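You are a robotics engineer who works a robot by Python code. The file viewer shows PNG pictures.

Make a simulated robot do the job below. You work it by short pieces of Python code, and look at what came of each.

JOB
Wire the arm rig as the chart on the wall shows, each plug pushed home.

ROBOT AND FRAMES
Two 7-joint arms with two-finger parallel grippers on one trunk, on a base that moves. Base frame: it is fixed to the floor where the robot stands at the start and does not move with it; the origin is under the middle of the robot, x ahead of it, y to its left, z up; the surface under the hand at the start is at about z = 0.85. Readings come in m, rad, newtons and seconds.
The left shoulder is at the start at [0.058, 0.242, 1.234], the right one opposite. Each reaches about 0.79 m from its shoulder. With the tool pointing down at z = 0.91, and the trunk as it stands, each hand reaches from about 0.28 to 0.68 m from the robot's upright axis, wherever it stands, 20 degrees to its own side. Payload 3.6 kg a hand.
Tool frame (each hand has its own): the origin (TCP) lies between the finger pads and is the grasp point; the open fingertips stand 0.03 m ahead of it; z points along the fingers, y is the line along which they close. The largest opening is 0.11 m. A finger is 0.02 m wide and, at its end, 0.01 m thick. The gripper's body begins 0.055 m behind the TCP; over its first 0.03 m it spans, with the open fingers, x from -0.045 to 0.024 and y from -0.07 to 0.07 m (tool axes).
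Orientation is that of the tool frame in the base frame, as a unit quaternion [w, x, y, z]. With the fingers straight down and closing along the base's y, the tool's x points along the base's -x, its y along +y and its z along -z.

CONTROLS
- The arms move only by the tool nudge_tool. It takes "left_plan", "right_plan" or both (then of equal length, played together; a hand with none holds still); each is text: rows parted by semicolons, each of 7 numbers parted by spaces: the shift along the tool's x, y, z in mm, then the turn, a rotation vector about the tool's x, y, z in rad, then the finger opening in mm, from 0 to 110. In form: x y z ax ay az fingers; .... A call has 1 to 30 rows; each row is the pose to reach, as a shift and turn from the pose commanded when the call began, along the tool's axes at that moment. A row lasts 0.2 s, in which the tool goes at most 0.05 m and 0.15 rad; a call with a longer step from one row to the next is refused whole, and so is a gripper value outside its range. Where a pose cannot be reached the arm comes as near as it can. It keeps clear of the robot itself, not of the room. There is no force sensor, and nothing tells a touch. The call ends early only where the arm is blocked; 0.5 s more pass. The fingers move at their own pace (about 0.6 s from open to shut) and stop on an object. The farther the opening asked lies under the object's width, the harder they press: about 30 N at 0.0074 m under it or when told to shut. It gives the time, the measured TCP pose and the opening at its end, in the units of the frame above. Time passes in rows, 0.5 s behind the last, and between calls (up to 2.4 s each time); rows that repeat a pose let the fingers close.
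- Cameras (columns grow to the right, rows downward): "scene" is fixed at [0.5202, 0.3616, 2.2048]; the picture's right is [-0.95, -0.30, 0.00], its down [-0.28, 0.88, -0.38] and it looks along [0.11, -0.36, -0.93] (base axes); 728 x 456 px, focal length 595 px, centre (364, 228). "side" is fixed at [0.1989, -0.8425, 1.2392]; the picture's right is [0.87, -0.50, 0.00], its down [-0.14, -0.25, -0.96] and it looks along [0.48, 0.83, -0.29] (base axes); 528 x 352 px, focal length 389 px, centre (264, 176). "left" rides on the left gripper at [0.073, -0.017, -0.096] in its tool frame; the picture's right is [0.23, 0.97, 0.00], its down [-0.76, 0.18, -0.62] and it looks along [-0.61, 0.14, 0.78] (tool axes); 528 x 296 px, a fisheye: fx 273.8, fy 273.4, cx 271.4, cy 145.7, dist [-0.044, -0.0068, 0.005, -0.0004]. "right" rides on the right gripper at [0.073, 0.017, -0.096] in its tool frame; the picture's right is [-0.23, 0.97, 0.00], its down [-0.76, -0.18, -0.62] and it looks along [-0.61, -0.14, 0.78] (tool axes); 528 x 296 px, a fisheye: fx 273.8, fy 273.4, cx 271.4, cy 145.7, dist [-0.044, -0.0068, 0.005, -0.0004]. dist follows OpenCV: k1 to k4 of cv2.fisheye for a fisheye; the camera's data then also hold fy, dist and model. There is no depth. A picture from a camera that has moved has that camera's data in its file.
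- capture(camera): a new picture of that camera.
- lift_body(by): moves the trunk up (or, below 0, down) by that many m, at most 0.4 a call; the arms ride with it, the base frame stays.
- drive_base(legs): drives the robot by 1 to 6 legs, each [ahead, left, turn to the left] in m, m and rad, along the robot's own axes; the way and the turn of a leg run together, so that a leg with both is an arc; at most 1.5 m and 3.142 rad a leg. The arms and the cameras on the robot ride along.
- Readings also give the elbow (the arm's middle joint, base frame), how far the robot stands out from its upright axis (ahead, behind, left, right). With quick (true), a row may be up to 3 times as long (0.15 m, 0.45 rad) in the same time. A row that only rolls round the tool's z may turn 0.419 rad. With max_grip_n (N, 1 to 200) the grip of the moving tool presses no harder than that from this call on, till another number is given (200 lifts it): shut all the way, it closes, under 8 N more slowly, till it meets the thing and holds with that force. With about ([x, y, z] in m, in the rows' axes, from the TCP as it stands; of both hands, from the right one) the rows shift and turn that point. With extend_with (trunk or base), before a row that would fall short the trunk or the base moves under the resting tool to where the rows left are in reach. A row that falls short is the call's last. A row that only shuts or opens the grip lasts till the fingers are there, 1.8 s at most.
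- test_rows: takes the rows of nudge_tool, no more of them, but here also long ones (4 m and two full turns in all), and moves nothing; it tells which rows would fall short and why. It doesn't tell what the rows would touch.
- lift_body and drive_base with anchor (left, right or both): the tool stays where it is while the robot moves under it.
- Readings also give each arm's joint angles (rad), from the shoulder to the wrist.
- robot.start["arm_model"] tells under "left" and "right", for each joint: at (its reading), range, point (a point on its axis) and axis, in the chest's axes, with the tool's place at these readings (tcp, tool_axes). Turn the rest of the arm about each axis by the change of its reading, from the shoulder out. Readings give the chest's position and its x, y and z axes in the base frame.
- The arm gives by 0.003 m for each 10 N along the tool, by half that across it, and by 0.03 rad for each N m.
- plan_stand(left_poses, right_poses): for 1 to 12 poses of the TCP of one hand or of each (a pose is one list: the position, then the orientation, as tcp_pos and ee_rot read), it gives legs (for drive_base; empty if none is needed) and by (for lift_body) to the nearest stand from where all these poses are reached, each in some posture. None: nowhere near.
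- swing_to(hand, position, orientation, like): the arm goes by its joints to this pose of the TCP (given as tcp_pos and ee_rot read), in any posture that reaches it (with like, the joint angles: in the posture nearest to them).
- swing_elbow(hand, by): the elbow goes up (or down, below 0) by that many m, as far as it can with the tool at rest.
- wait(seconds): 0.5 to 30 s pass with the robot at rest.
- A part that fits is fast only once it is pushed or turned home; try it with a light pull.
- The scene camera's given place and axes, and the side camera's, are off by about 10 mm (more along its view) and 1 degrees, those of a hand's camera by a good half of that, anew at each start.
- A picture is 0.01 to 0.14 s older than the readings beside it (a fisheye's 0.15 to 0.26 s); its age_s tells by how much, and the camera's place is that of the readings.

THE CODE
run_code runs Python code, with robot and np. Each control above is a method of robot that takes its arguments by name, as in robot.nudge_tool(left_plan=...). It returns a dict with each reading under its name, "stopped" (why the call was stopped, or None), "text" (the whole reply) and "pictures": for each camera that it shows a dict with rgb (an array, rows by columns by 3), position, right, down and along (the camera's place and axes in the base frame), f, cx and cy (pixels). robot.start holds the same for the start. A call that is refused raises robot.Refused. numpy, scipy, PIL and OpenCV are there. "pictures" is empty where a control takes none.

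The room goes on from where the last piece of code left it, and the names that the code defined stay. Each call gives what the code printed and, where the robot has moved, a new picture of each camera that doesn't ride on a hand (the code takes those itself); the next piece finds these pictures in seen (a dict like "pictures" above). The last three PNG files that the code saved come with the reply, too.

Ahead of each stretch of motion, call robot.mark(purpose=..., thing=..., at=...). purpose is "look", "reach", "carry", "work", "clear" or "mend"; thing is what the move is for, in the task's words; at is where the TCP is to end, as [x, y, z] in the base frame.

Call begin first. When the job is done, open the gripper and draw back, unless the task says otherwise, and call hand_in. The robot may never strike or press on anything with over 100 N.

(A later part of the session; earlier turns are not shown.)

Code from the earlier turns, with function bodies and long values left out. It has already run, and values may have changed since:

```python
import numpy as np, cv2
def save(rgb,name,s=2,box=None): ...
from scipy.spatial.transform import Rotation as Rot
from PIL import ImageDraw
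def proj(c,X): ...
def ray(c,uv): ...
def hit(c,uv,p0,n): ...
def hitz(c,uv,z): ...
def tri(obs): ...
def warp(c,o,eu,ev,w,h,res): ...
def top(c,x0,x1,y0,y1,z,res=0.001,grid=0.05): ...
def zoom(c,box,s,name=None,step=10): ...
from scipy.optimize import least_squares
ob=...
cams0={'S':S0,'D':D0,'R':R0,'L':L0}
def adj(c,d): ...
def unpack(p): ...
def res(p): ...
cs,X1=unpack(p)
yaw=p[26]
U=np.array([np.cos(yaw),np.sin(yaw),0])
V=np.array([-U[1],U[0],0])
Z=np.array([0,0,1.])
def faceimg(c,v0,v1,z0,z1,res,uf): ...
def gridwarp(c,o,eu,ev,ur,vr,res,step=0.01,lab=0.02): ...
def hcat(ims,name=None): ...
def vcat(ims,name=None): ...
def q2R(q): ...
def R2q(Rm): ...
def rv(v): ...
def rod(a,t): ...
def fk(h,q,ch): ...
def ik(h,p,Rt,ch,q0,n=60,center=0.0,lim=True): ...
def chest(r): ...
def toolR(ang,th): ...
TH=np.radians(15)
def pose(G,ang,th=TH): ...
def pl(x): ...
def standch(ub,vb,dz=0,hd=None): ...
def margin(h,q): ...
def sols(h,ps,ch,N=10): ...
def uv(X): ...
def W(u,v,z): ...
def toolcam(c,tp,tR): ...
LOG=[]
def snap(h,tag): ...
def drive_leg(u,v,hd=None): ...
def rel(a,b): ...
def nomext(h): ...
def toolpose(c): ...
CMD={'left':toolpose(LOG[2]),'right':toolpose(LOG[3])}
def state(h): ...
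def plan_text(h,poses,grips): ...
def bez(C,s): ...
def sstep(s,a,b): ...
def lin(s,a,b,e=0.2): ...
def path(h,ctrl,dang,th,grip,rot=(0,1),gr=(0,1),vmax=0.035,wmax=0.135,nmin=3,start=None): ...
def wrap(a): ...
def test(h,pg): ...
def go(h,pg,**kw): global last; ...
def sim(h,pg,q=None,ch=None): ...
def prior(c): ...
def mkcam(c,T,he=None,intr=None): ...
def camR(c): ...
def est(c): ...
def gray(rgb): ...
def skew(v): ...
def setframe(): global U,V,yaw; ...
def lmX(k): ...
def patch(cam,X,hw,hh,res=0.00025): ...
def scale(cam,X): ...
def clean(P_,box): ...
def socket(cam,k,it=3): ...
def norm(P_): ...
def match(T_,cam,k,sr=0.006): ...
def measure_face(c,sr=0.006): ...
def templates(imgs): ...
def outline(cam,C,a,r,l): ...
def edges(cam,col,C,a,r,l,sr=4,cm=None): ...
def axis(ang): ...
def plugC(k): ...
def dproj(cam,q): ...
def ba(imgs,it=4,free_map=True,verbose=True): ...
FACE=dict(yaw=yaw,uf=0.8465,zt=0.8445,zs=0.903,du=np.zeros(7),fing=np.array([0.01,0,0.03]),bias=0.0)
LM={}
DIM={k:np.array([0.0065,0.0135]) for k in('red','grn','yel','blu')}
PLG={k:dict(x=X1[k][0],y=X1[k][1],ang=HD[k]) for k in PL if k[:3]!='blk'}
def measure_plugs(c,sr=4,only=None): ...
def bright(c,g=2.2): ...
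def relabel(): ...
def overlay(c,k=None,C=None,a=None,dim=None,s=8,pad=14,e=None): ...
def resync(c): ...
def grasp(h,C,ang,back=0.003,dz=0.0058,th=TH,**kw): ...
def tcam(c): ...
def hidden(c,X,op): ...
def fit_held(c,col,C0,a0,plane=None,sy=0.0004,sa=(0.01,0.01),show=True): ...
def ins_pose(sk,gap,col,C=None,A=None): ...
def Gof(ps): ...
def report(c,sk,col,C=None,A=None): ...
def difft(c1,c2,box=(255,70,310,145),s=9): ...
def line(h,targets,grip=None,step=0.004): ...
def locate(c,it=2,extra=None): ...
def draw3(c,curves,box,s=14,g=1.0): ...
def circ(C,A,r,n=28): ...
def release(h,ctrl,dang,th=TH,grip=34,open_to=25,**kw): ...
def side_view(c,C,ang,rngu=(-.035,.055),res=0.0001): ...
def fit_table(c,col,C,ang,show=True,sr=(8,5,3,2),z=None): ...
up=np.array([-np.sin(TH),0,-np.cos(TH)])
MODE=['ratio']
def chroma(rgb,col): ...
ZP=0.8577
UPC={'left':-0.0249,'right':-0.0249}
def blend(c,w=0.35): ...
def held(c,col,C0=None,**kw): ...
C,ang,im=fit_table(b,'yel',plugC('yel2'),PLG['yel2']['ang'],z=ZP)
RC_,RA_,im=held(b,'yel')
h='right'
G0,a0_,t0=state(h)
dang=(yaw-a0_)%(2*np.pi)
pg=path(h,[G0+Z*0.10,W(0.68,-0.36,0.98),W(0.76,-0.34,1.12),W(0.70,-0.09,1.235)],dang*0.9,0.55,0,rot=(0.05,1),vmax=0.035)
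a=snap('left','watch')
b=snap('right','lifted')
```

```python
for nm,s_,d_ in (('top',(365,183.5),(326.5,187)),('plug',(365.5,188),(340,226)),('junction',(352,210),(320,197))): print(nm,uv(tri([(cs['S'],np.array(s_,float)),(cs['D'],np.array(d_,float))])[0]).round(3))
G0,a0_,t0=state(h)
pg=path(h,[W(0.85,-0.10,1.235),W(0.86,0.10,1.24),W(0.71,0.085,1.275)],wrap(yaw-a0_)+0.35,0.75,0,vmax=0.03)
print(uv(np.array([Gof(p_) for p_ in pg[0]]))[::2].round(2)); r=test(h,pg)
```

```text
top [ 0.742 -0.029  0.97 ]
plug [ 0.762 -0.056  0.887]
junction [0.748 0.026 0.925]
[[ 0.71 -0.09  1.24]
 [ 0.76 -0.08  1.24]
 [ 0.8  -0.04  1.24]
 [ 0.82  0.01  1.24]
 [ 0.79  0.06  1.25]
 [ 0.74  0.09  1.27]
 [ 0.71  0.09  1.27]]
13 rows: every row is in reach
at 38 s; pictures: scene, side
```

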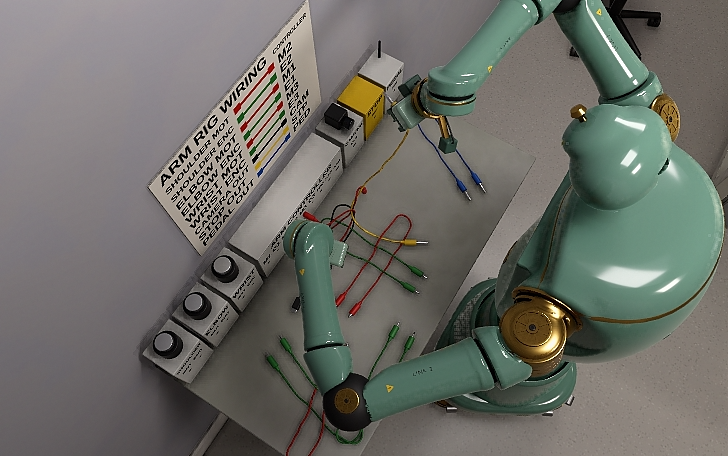

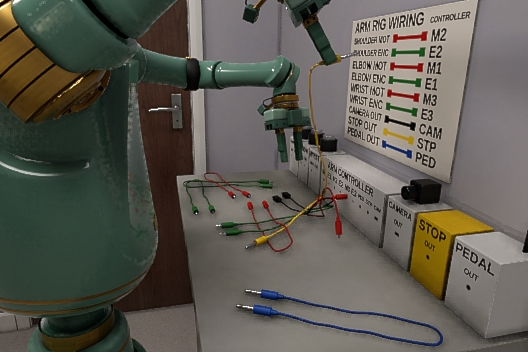

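```python
pg=path(h,[W(0.85,-0.10,1.235),W(0.86,0.09,1.245),W(0.72,0.07,1.285)],wrap(yaw-a0_)+0.35,0.75,0,vmax=0.03)
robot.mark(purpose='mend',thing='yellow lead, unwound from the red plug',at=[float(x) for x in pg[0][-1][0]])
go(h,pg); a=snap('left','watch'); sd=robot.capture(camera='side')['pictures']['side']; sc=robot.capture(camera='scene')['pictures']['scene']
hcat([zoom(bright(sd),(235,130,365,252),7,step=0),zoom(bright(a),(100,20,380,230),3.4,step=0)],'a.png')
```

```text
t 41.3 stopped None err uvz mm [ 0.4  0.6 -1.7] grip 0.0127 q [2.299, -0.051, -1.567, 1.447, -2.117, 1.59, -2.386]
at 42 s; pictures: scene, side, a.png
```

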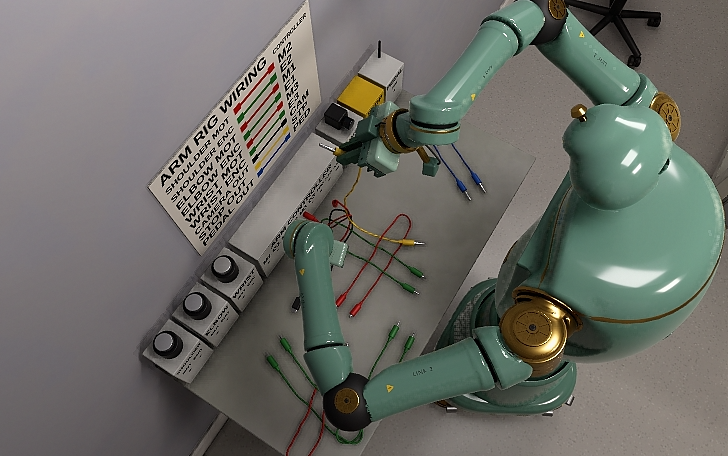

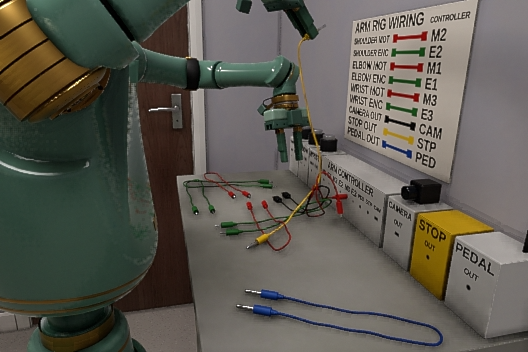

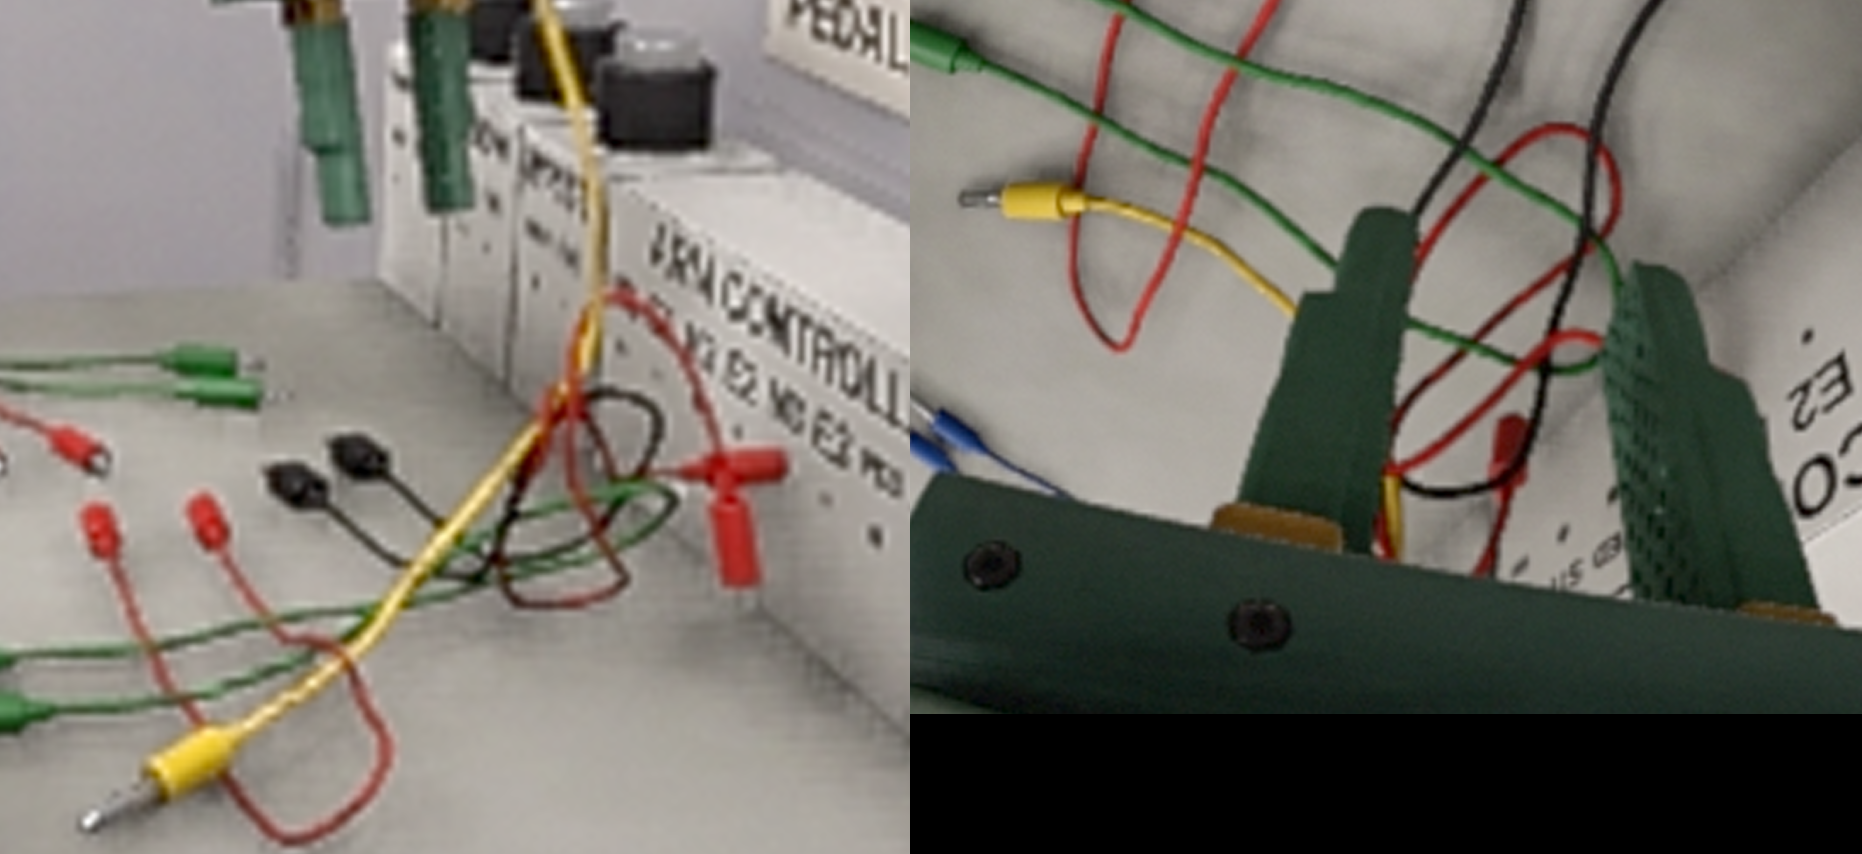

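```python
def views(box=(225,110,375,262),s=6,lbox=(60,0,400,230),name='a.png',hand='left'):
    sd=robot.capture(camera='side')['pictures']['side']; a=snap(hand,'watch')
    hcat([zoom(bright(sd),box,s,step=0),zoom(bright(a),lbox,2.8,step=0)],name); return a
G0,a0_,t0=state(h)
pg=path(h,[W(0.66,0.05,1.32),W(0.64,0.02,1.39)],-0.1,0.95,0,vmax=0.02)
test(h,pg)
robot.mark(purpose='carry',thing='yellow lead, lifted free of the red leads',at=[float(x) for x in pg[0][-1][0]])
go(h,pg); a=views()
```

```text
10 rows: every row is in reach
t 45.3 stopped None err uvz mm [ 1.2 -0.  -0.1] grip 0.0127 q [2.585, 0.094, -1.468, 1.698, -2.14, 1.772, -2.238]
at 46 s; pictures: scene, side, a.png
```

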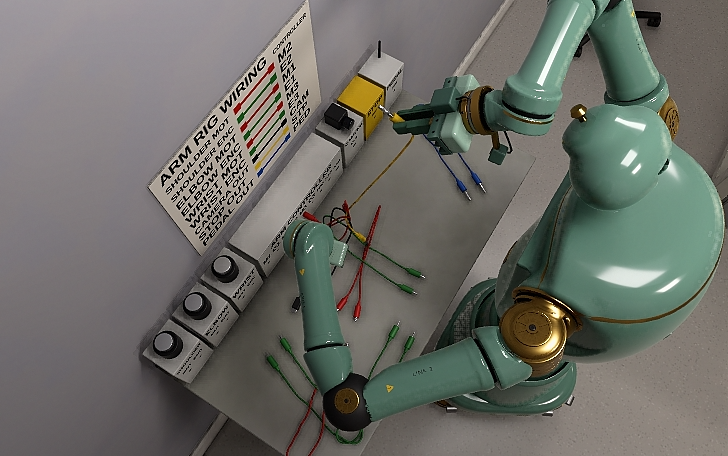

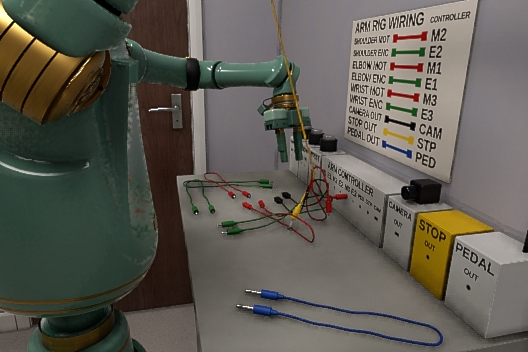

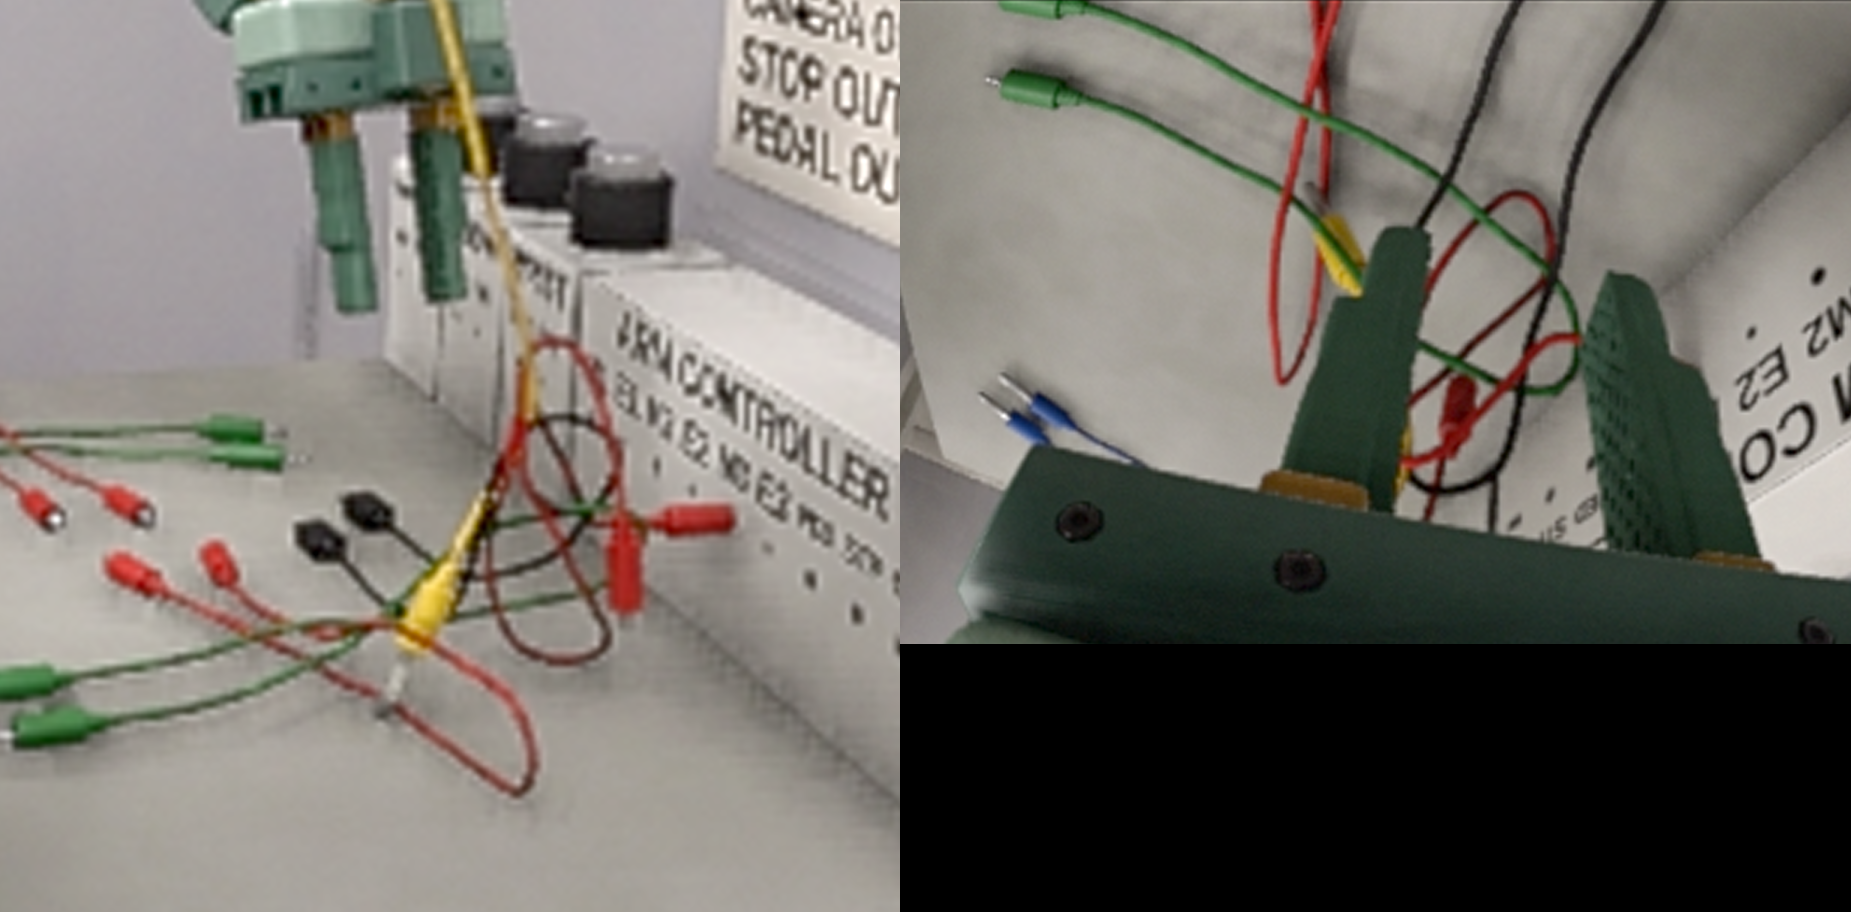

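```python
G0,a0_,t0=state(h)
pg=path(h,[W(0.67,0.02,1.44),W(0.70,0.01,1.53)],-0.1,1.2,0,vmax=0.02)
r=test(h,pg); assert 'every row' in r['text']
robot.mark(purpose='carry',thing='yellow lead, lifted free of the red leads',at=[float(x) for x in pg[0][-1][0]])
go(h,pg); a=views()
```

```text
10 rows: every row is in reach
t 49.4 stopped None err uvz mm [ 0.7  0.3 -0.6] grip 0.0126 q [2.71, 0.009, -1.531, 1.258, -2.21, 1.707, -2.477]
at 50 s; pictures: scene, side, a.png
```

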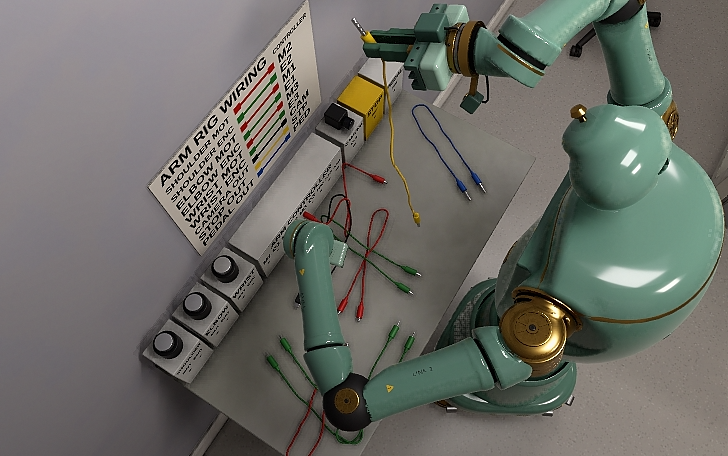

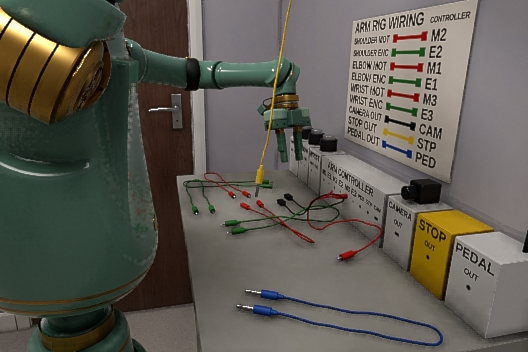

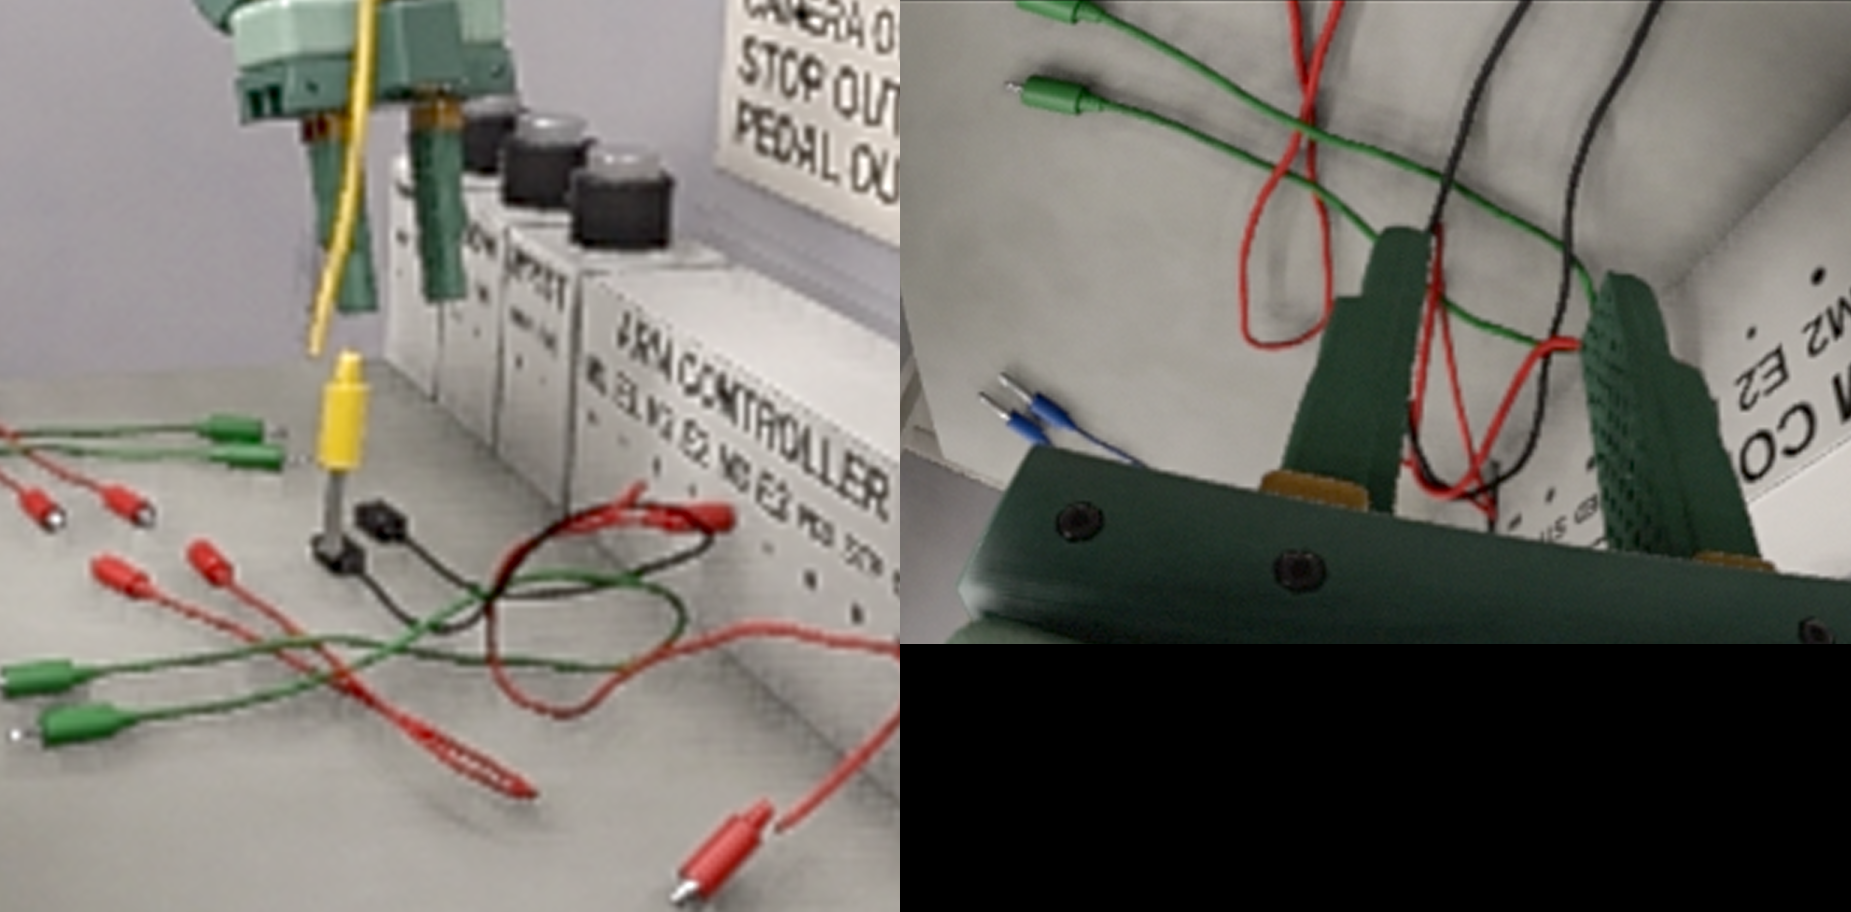

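```python
G0,a0_,t0=state(h)
pg=path(h,[W(0.70,-0.18,1.53),W(0.66,-0.34,1.52)],wrap(yaw-0.45-a0_),1.05,0,vmax=0.025)
r=test(h,pg); assert 'every row' in r['text']
robot.mark(purpose='carry',thing='yellow lead (stop), toward the stop box',at=[float(x) for x in pg[0][-1][0]])
go(h,pg); a=views(box=(215,170,400,275),s=6,lbox=(120,0,380,220))
```

```text
16 rows: every row is in reach
t 55.8 stopped None err uvz mm [ 2.1 -0.2  1.8] grip 0.0126 q [2.967, 0.656, -1.838, 1.665, -2.372, 2.229, -2.749]
at 56 s; pictures: scene, side, a.png
```

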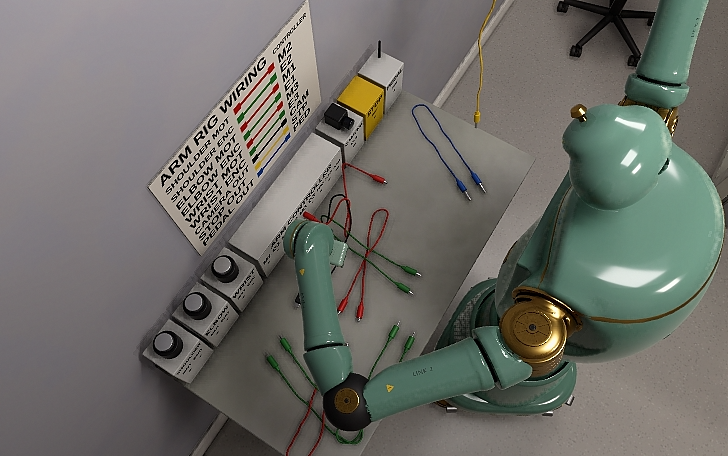

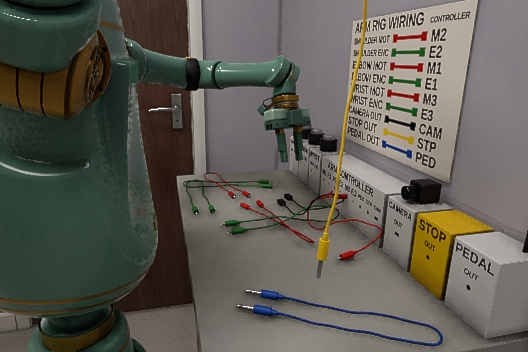

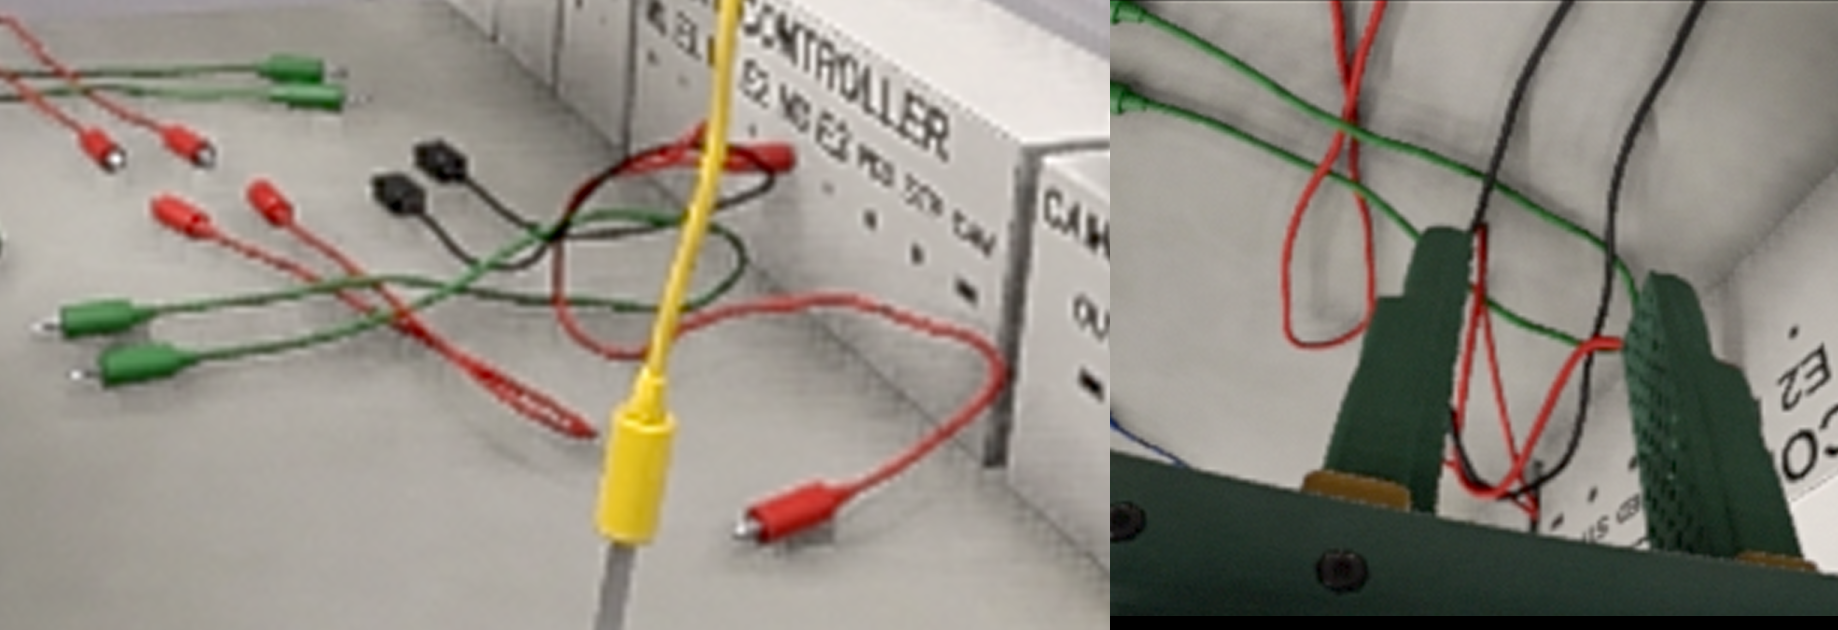

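```python
def fitfixed(key):
    c0=cams0[key]; ks=[k for k in ob[key] if k in PLG or k in('PEDAL','STOP','CAMERA','CAM','STP','PED','E3','M3','E2','M2','E1','M1','WE','WM')]
    X=np.array([lmX(k) if k in LM else np.array([PLG[k]['x'],PLG[k]['y'],0.8565]) for k in ks]); px=np.array([ob[key][k] for k in ks])
    s=least_squares(lambda d:np.r_[((proj(adj(c0,d),X)-px)/0.4).ravel(),d/np.array([.006,.006,.012,.012,.012,.012])],np.zeros(6),loss='soft_l1'); print(key,np.std(s.fun)*.4); return adj(c0,s.x)
CS,CD=fitfixed('S'),fitfixed('D')
def fixed():
    s_=dict(CS,rgb=robot.capture(camera='scene')['pictures']['scene']['rgb']); d_=dict(CD,rgb=robot.capture(camera='side')['pictures']['side']['rgb']); return s_,d_
def topuv(c,u0,u1,v0,v1,z=0.8565,res=0.0005):
    c=dict(c,rgb=bright(c)); return gridwarp(c,W(0,0,z),-V,-U,(-v1,-v0),(-u1,-u0),res,0.01,0.04)
S1,D1=fixed()
hcat([zoom(bright(S1),(310,150,410,260),8),zoom(bright(D1),(300,180,400,275),9)],'a.png')
for k in('SM','SE','EM','EE'):
    LM[k]['v']=float(uv(tri([(CS,np.array(ob['S'][k],float)),(CD,np.array(ob['D'][k],float))])[0])[1]); LM[k]['z']=FACE['zs']; print(k,LM[k]['v'],uv(hit(CS,np.array(ob['S'][k],float),W(FACE['uf'],0,0),U)))
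topuv(S1,0.45,0.86,-0.4,0.45).save('b.png')
```

```text
S 0.5639732704840842
D 0.28294966087332124
SM 0.5137211475891926 [0.8394 0.5131 0.9158]
SE 0.4807374066149763 [0.8394 0.4807 0.9111]
EM 0.42025460412968585 [0.8394 0.4202 0.9118]
EE 0.3868880091478609 [0.8394 0.3869 0.9108]
at 59 s; pictures: a.png, b.png
```

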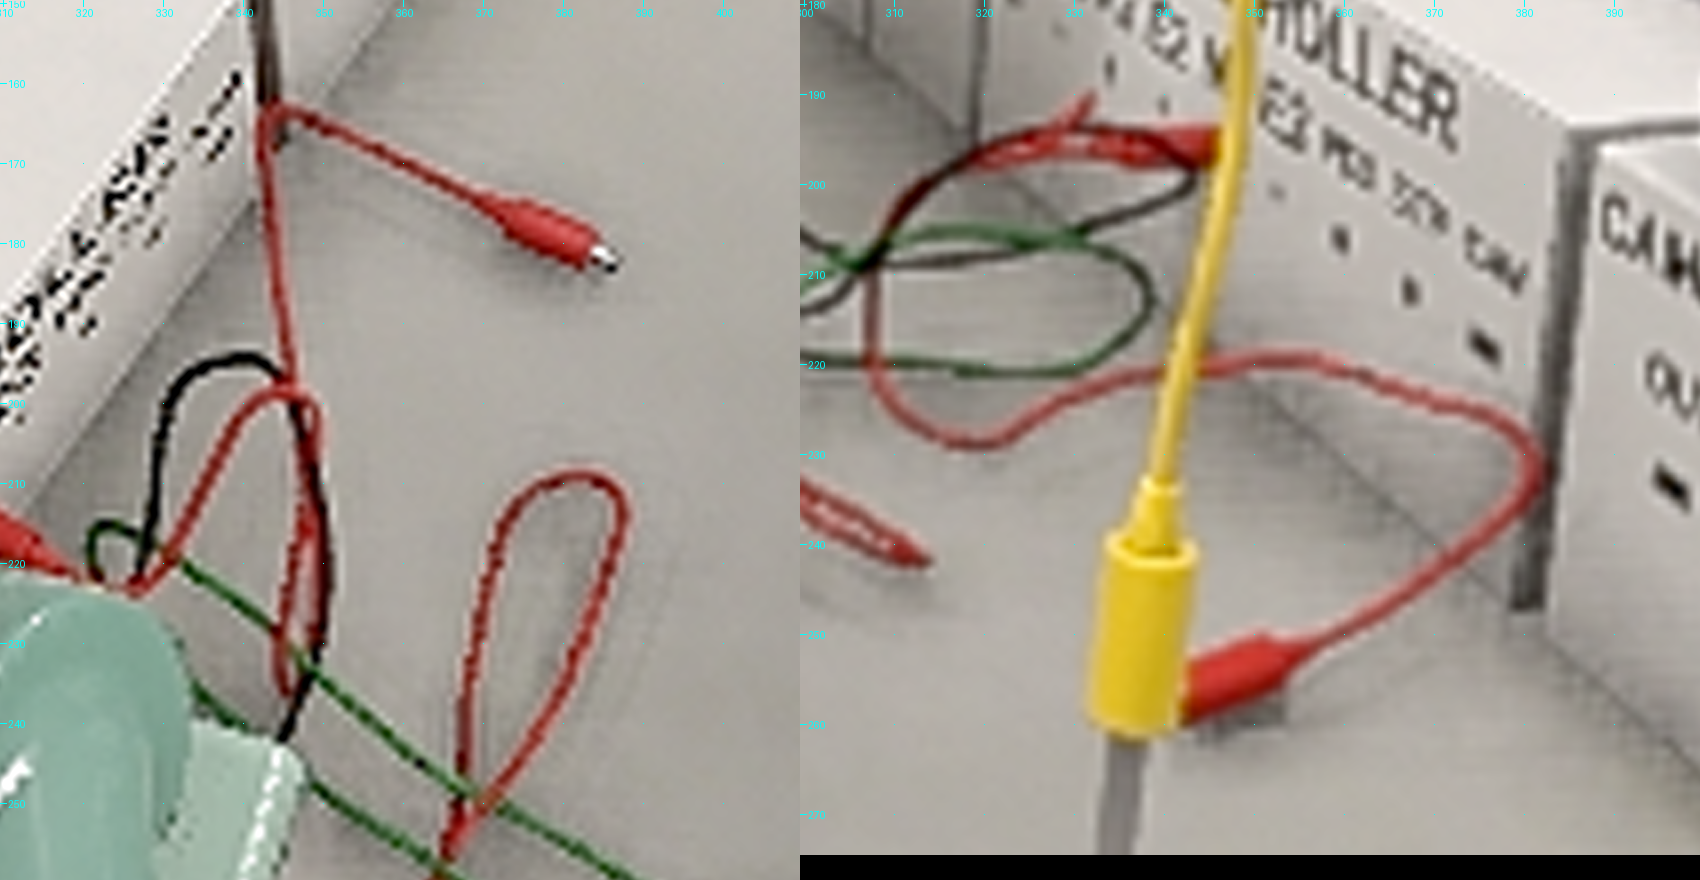

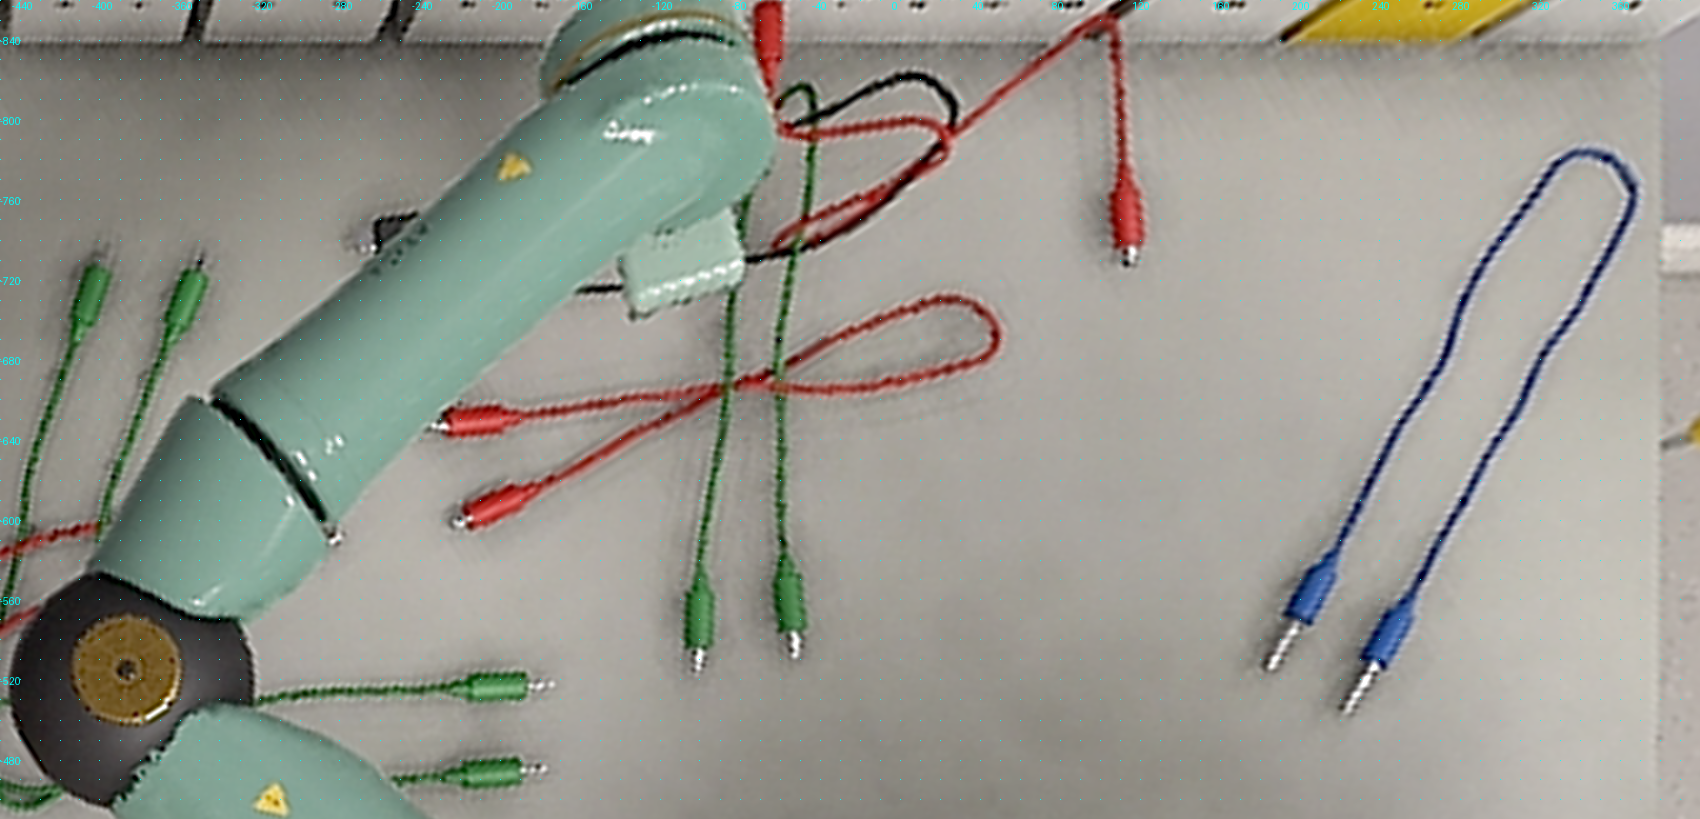

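```python
def tri2(s_,d_): X,e=tri([(CS,np.array(s_,float)),(CD,np.array(d_,float))]); print(uv(X).round(4),e); return X
tip=tri2((387,182.6),(337.3,259)); rear=tri2((370.8,175.6),(355.7,251.7)); tri2((378.5,179),(346.5,256))
h='left'; c=LOG[13]; A=(tip-rear)/np.linalg.norm(tip-rear); C=tip-A*0.0226; ang=np.arctan2(A[1],A[0]); print(uv(C),np.degrees(wrap(ang-yaw)),np.degrees(np.arcsin(A[2])))
G0,a0_,t0=state(h); dang=wrap(ang-a0_); print(np.degrees(dang))
pg=path(h,[W(0.72,0.02,1.01),C+Z*0.13,C+Z*0.035],dang,-TH,34,rot=(0,0.8))
r=test(h,pg); sim(h,pg); assert 'every row' in r['text']
robot.mark(purpose='reach',thing='red lead (wrist motor), second plug',at=[float(x) for x in pose(C,ang,-TH)[0]])
go(h,pg); a=blend(snap(h,'hover redC1')); 
zoom(bright(a),(0,0,528,296),2.6,'a.png',step=20)
```

```text
[ 0.7279 -0.1165  0.8547] [array([-0.1, -0.2]), array([-0.3,  0.1])]
[ 0.7714 -0.1087  0.8619] [array([-0.1, -0.2]), array([-0.3,  0.1])]
[ 0.7503 -0.1126  0.8569] [array([0., 0.]), array([ 0.1, -0. ])]
[ 0.7498 -0.1125  0.8583] -169.87534180587616 -9.124043559139356
-94.89271081895959
18 rows: every row is in reach
sim end q [ 1.3  -0.   -1.47  1.27  1.5  -1.83 -1.12] min margin 0.40 err 0.0000 elbow [0.58 0.14 1.12]
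t 62.8 stopped None err uvz mm [-1.1 -1.6  1. ] grip 0.0335 q [1.309, -0.002, -1.484, 1.279, 1.511, -1.829, -1.11]
at 63 s; pictures: scene, side, a.png
```

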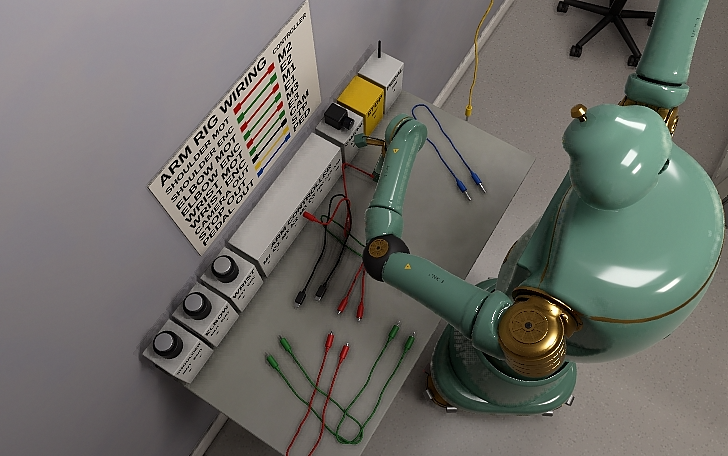

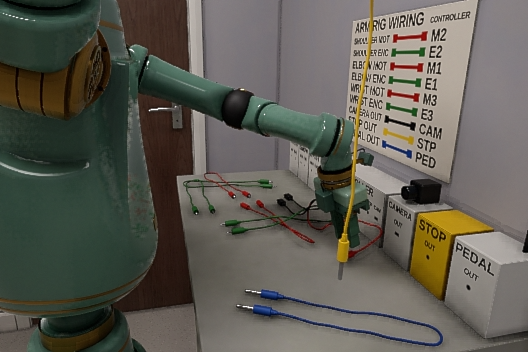

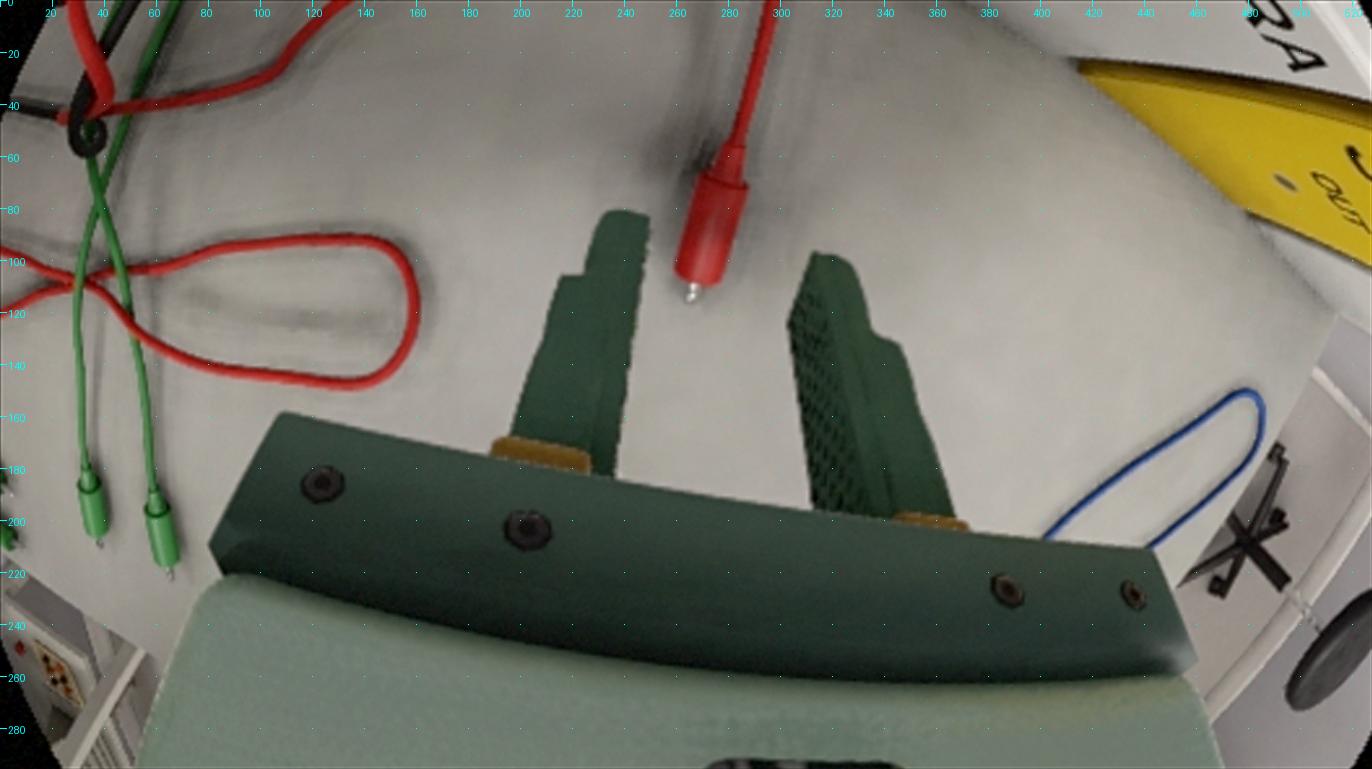

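```python
C,ang,im=fit_table(a,'red',C,ang,z=0.859); resync(a)
grasp(h,C,ang,back=0.0,dz=0.0072,th=-TH)
G0,a0_,t0=state(h); G1=W(0.665,-0.16,0.8568); an1=yaw+np.radians(-140)
pg=path(h,[G0+Z*0.015-U*0.02,G1+Z*0.015,G1],wrap(an1-a0_),np.radians(-7),0,vmax=0.02)
robot.mark(purpose='mend',thing='red plug, drawn out from the face to be gripped anew',at=[float(x) for x in pg[0][-1][0]])
p2=path(h,[G1+Z*0.012,G1+Z*0.022],0,TH,34,start=(G1,an1,np.radians(-7),34),vmax=0.012)
go(h,(pg[0]+[pg[0][-1]]+p2[0],pg[1]+[34]+p2[1])); a=blend(snap(h,'hover redC1 b'))
C,ang,im=fit_table(a,'red',G1,an1,z=ZP); S1,D1=fixed()
hcat([zoom(bright(a),(100,0,420,200),2.6,step=0),im,zoom(bright(D1),(280,225,360,285),7,step=0)],'a.png')
```

```text
plug uv [ 0.7516 -0.1118  0.859 ] heading -172.0 moved [1.8 0.7 0.7] n 34 rms 0.46
shift [  2.9   1.6 -36.9] turn -2.1
t 64.8 stopped None err uvz mm [ 0.9 -0.7  1.4] grip 0.0129 q [1.246, -0.009, -1.503, 1.211, 1.405, -1.716, -1.225]
t 68.3 stopped None err uvz mm [0.7 0.5 0.1] grip 0.0337 q [1.189, -0.049, -1.321, 1.173, 1.855, -1.857, -0.707]
plug uv [ 0.6647 -0.1616  0.8577] heading -160.2 moved [-0.3 -1.6  0.9] n 35 rms 0.46
at 68 s; pictures: scene, side, a.png
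```

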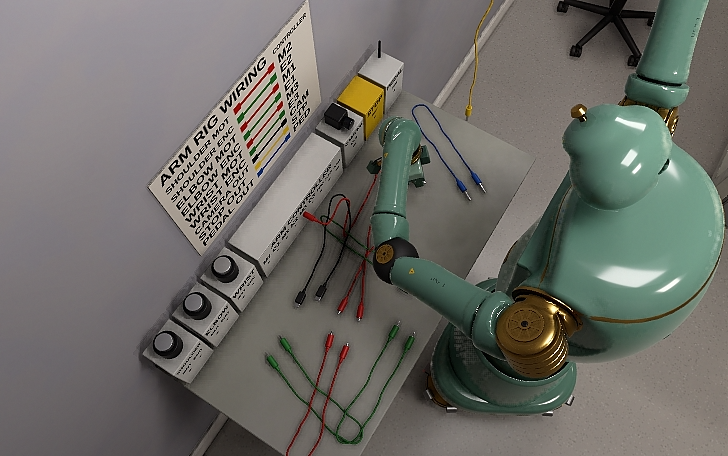

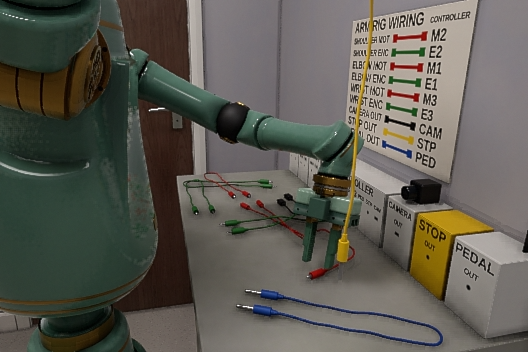

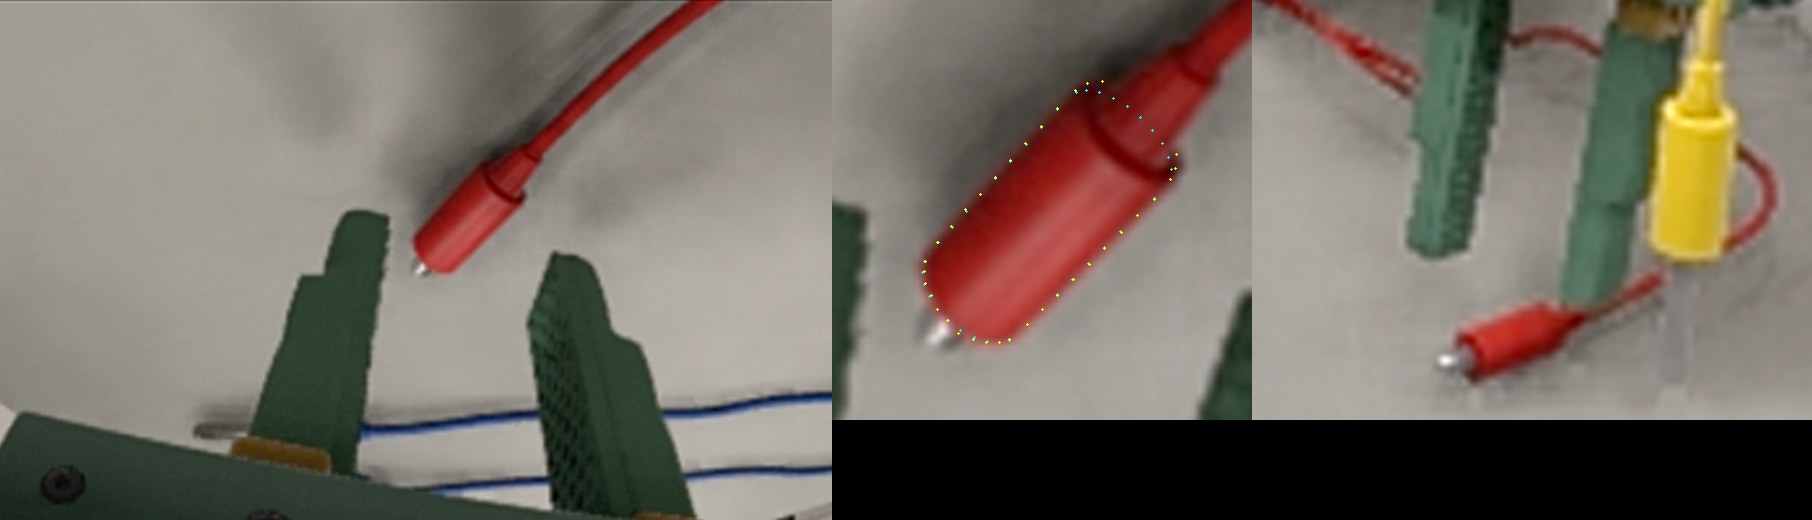

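```python
def fit3d(camlist,col,C,ang,pit=0.0):
    r,l=DIM[col]; x=np.r_[C,ang,pit]
    def ax(x): return axis(x[3])*np.cos(x[4])+Z*np.sin(x[4])
    for s_ in (3,2,2):
        es=[edges(cam,col,x[:3],ax(x),r,l,sr=s_) for cam in camlist]; x0=x.copy()
        def f(x):
            Rd=Rot.align_vectors([ax(x)],[ax(x0)])[0].as_matrix()
            return np.concatenate([(((proj(cam,x[:3]+e['S'][:,None]*l*ax(x)+r*e['E']@Rd.T)-e['px'])*e['n']).sum(1)+FACE['bias'])/0.4 for cam,e in zip(camlist,es) if len(e['S'])]+[[(x[2]-ZP-l*abs(np.sin(x[4])))/0.0005]])
        x=least_squares(f,x,x_scale=[1e-3]*3+[.05,.05],loss='soft_l1').x
    print('3d',uv(x[:3]).round(4),'heading %.1f pitch %.1f'%(np.degrees(wrap(x[3]-yaw)),np.degrees(x[4])),[len(e['S']) for e in es]); return x
fit3d([est(a)],'red',C,ang); fit3d([est(LOG[5])],'red',plugC('redC2'),PLG['redC2']['ang']); fit3d([est(LOG[5])],'red',plugC('redC1'),PLG['redC1']['ang'])
A=axis(ang); box=(300,262,345,285); s=20; im=zoom(bright(D1),box,s,step=0); d=ImageDraw.Draw(im)
for t in(-0.045,-0.0235,-0.013,0,0.013,0.0226):
    q=proj(CD,np.array([C[0],C[1],0.8565])+A*t); x=(q[0]-box[0])*s+(s-1)/2;y=(q[1]-box[1])*s+(s-1)/2; d.ellipse([x-3,y-3,x+3,y+3],fill=(0,255,255))
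im.save('a.png')
```

```text
3d [ 0.6662 -0.1601  0.8595] heading -162.4 pitch 5.4 [35]
3d [ 0.725  -0.1281  0.8581] heading -103.1 pitch 2.2 [35]
3d [ 0.7684 -0.1214  0.8584] heading -105.1 pitch 2.3 [35]
at 68 s; pictures: a.png
```

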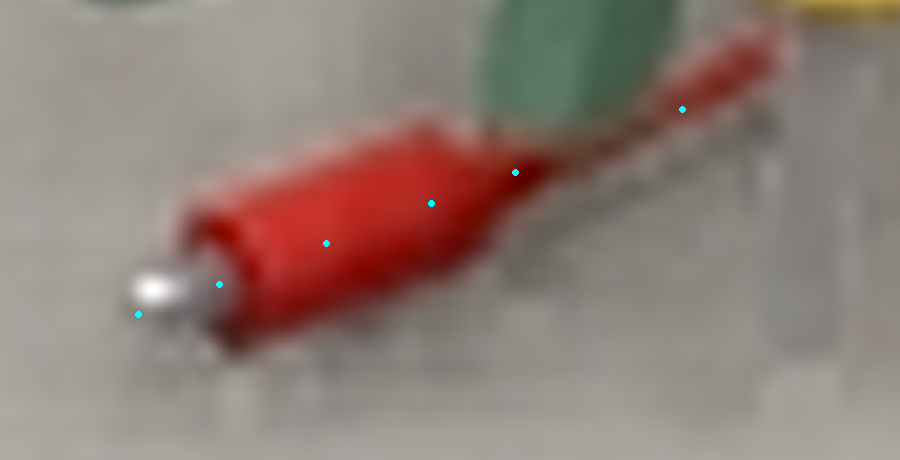

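```python
resync(a); robot.mark(purpose='reach',thing='red lead (wrist motor), second plug',at=[float(x) for x in pose(C,ang)[0]])
grasp(h,C,ang,dz=0.0047); a=snap(h,'grasp redC1'); a['T']=prior(a); print('G z',Gof(a['T'])[2])
HC,HA,im=held(a,'red',sa=(0.01,0.1)); _=held(LOG[6],'red',sa=(0.01,0.1)); _=held(LOG[7],'red',sa=(0.01,0.1))
hcat([im,difft(LOG[6],a,box=(255,65,310,145))],'a.png')
```

```text
shift [  1.8  -0.4 -24.3] turn -20.4
t 70.4 stopped None err uvz mm [-1.1 -0.2  1.2] grip 0.0125 q [1.169, -0.157, -1.312, 0.956, 1.855, -1.929, -1.121]
G z 0.8558800858042257
held C [-1.59  0.46 26.19] yaw/pitch [-0.011 -0.136] n 19 rms 0.31
along 8.32
held C [-1.42  0.31 26.15] yaw/pitch [-0.014 -0.09 ] n 20 rms 0.30
along 8.14
held C [-1.12  0.2  26.06] yaw/pitch [-0.004 -0.122] n 21 rms 0.32
along 7.83
at 70 s; pictures: scene, side, a.png
```

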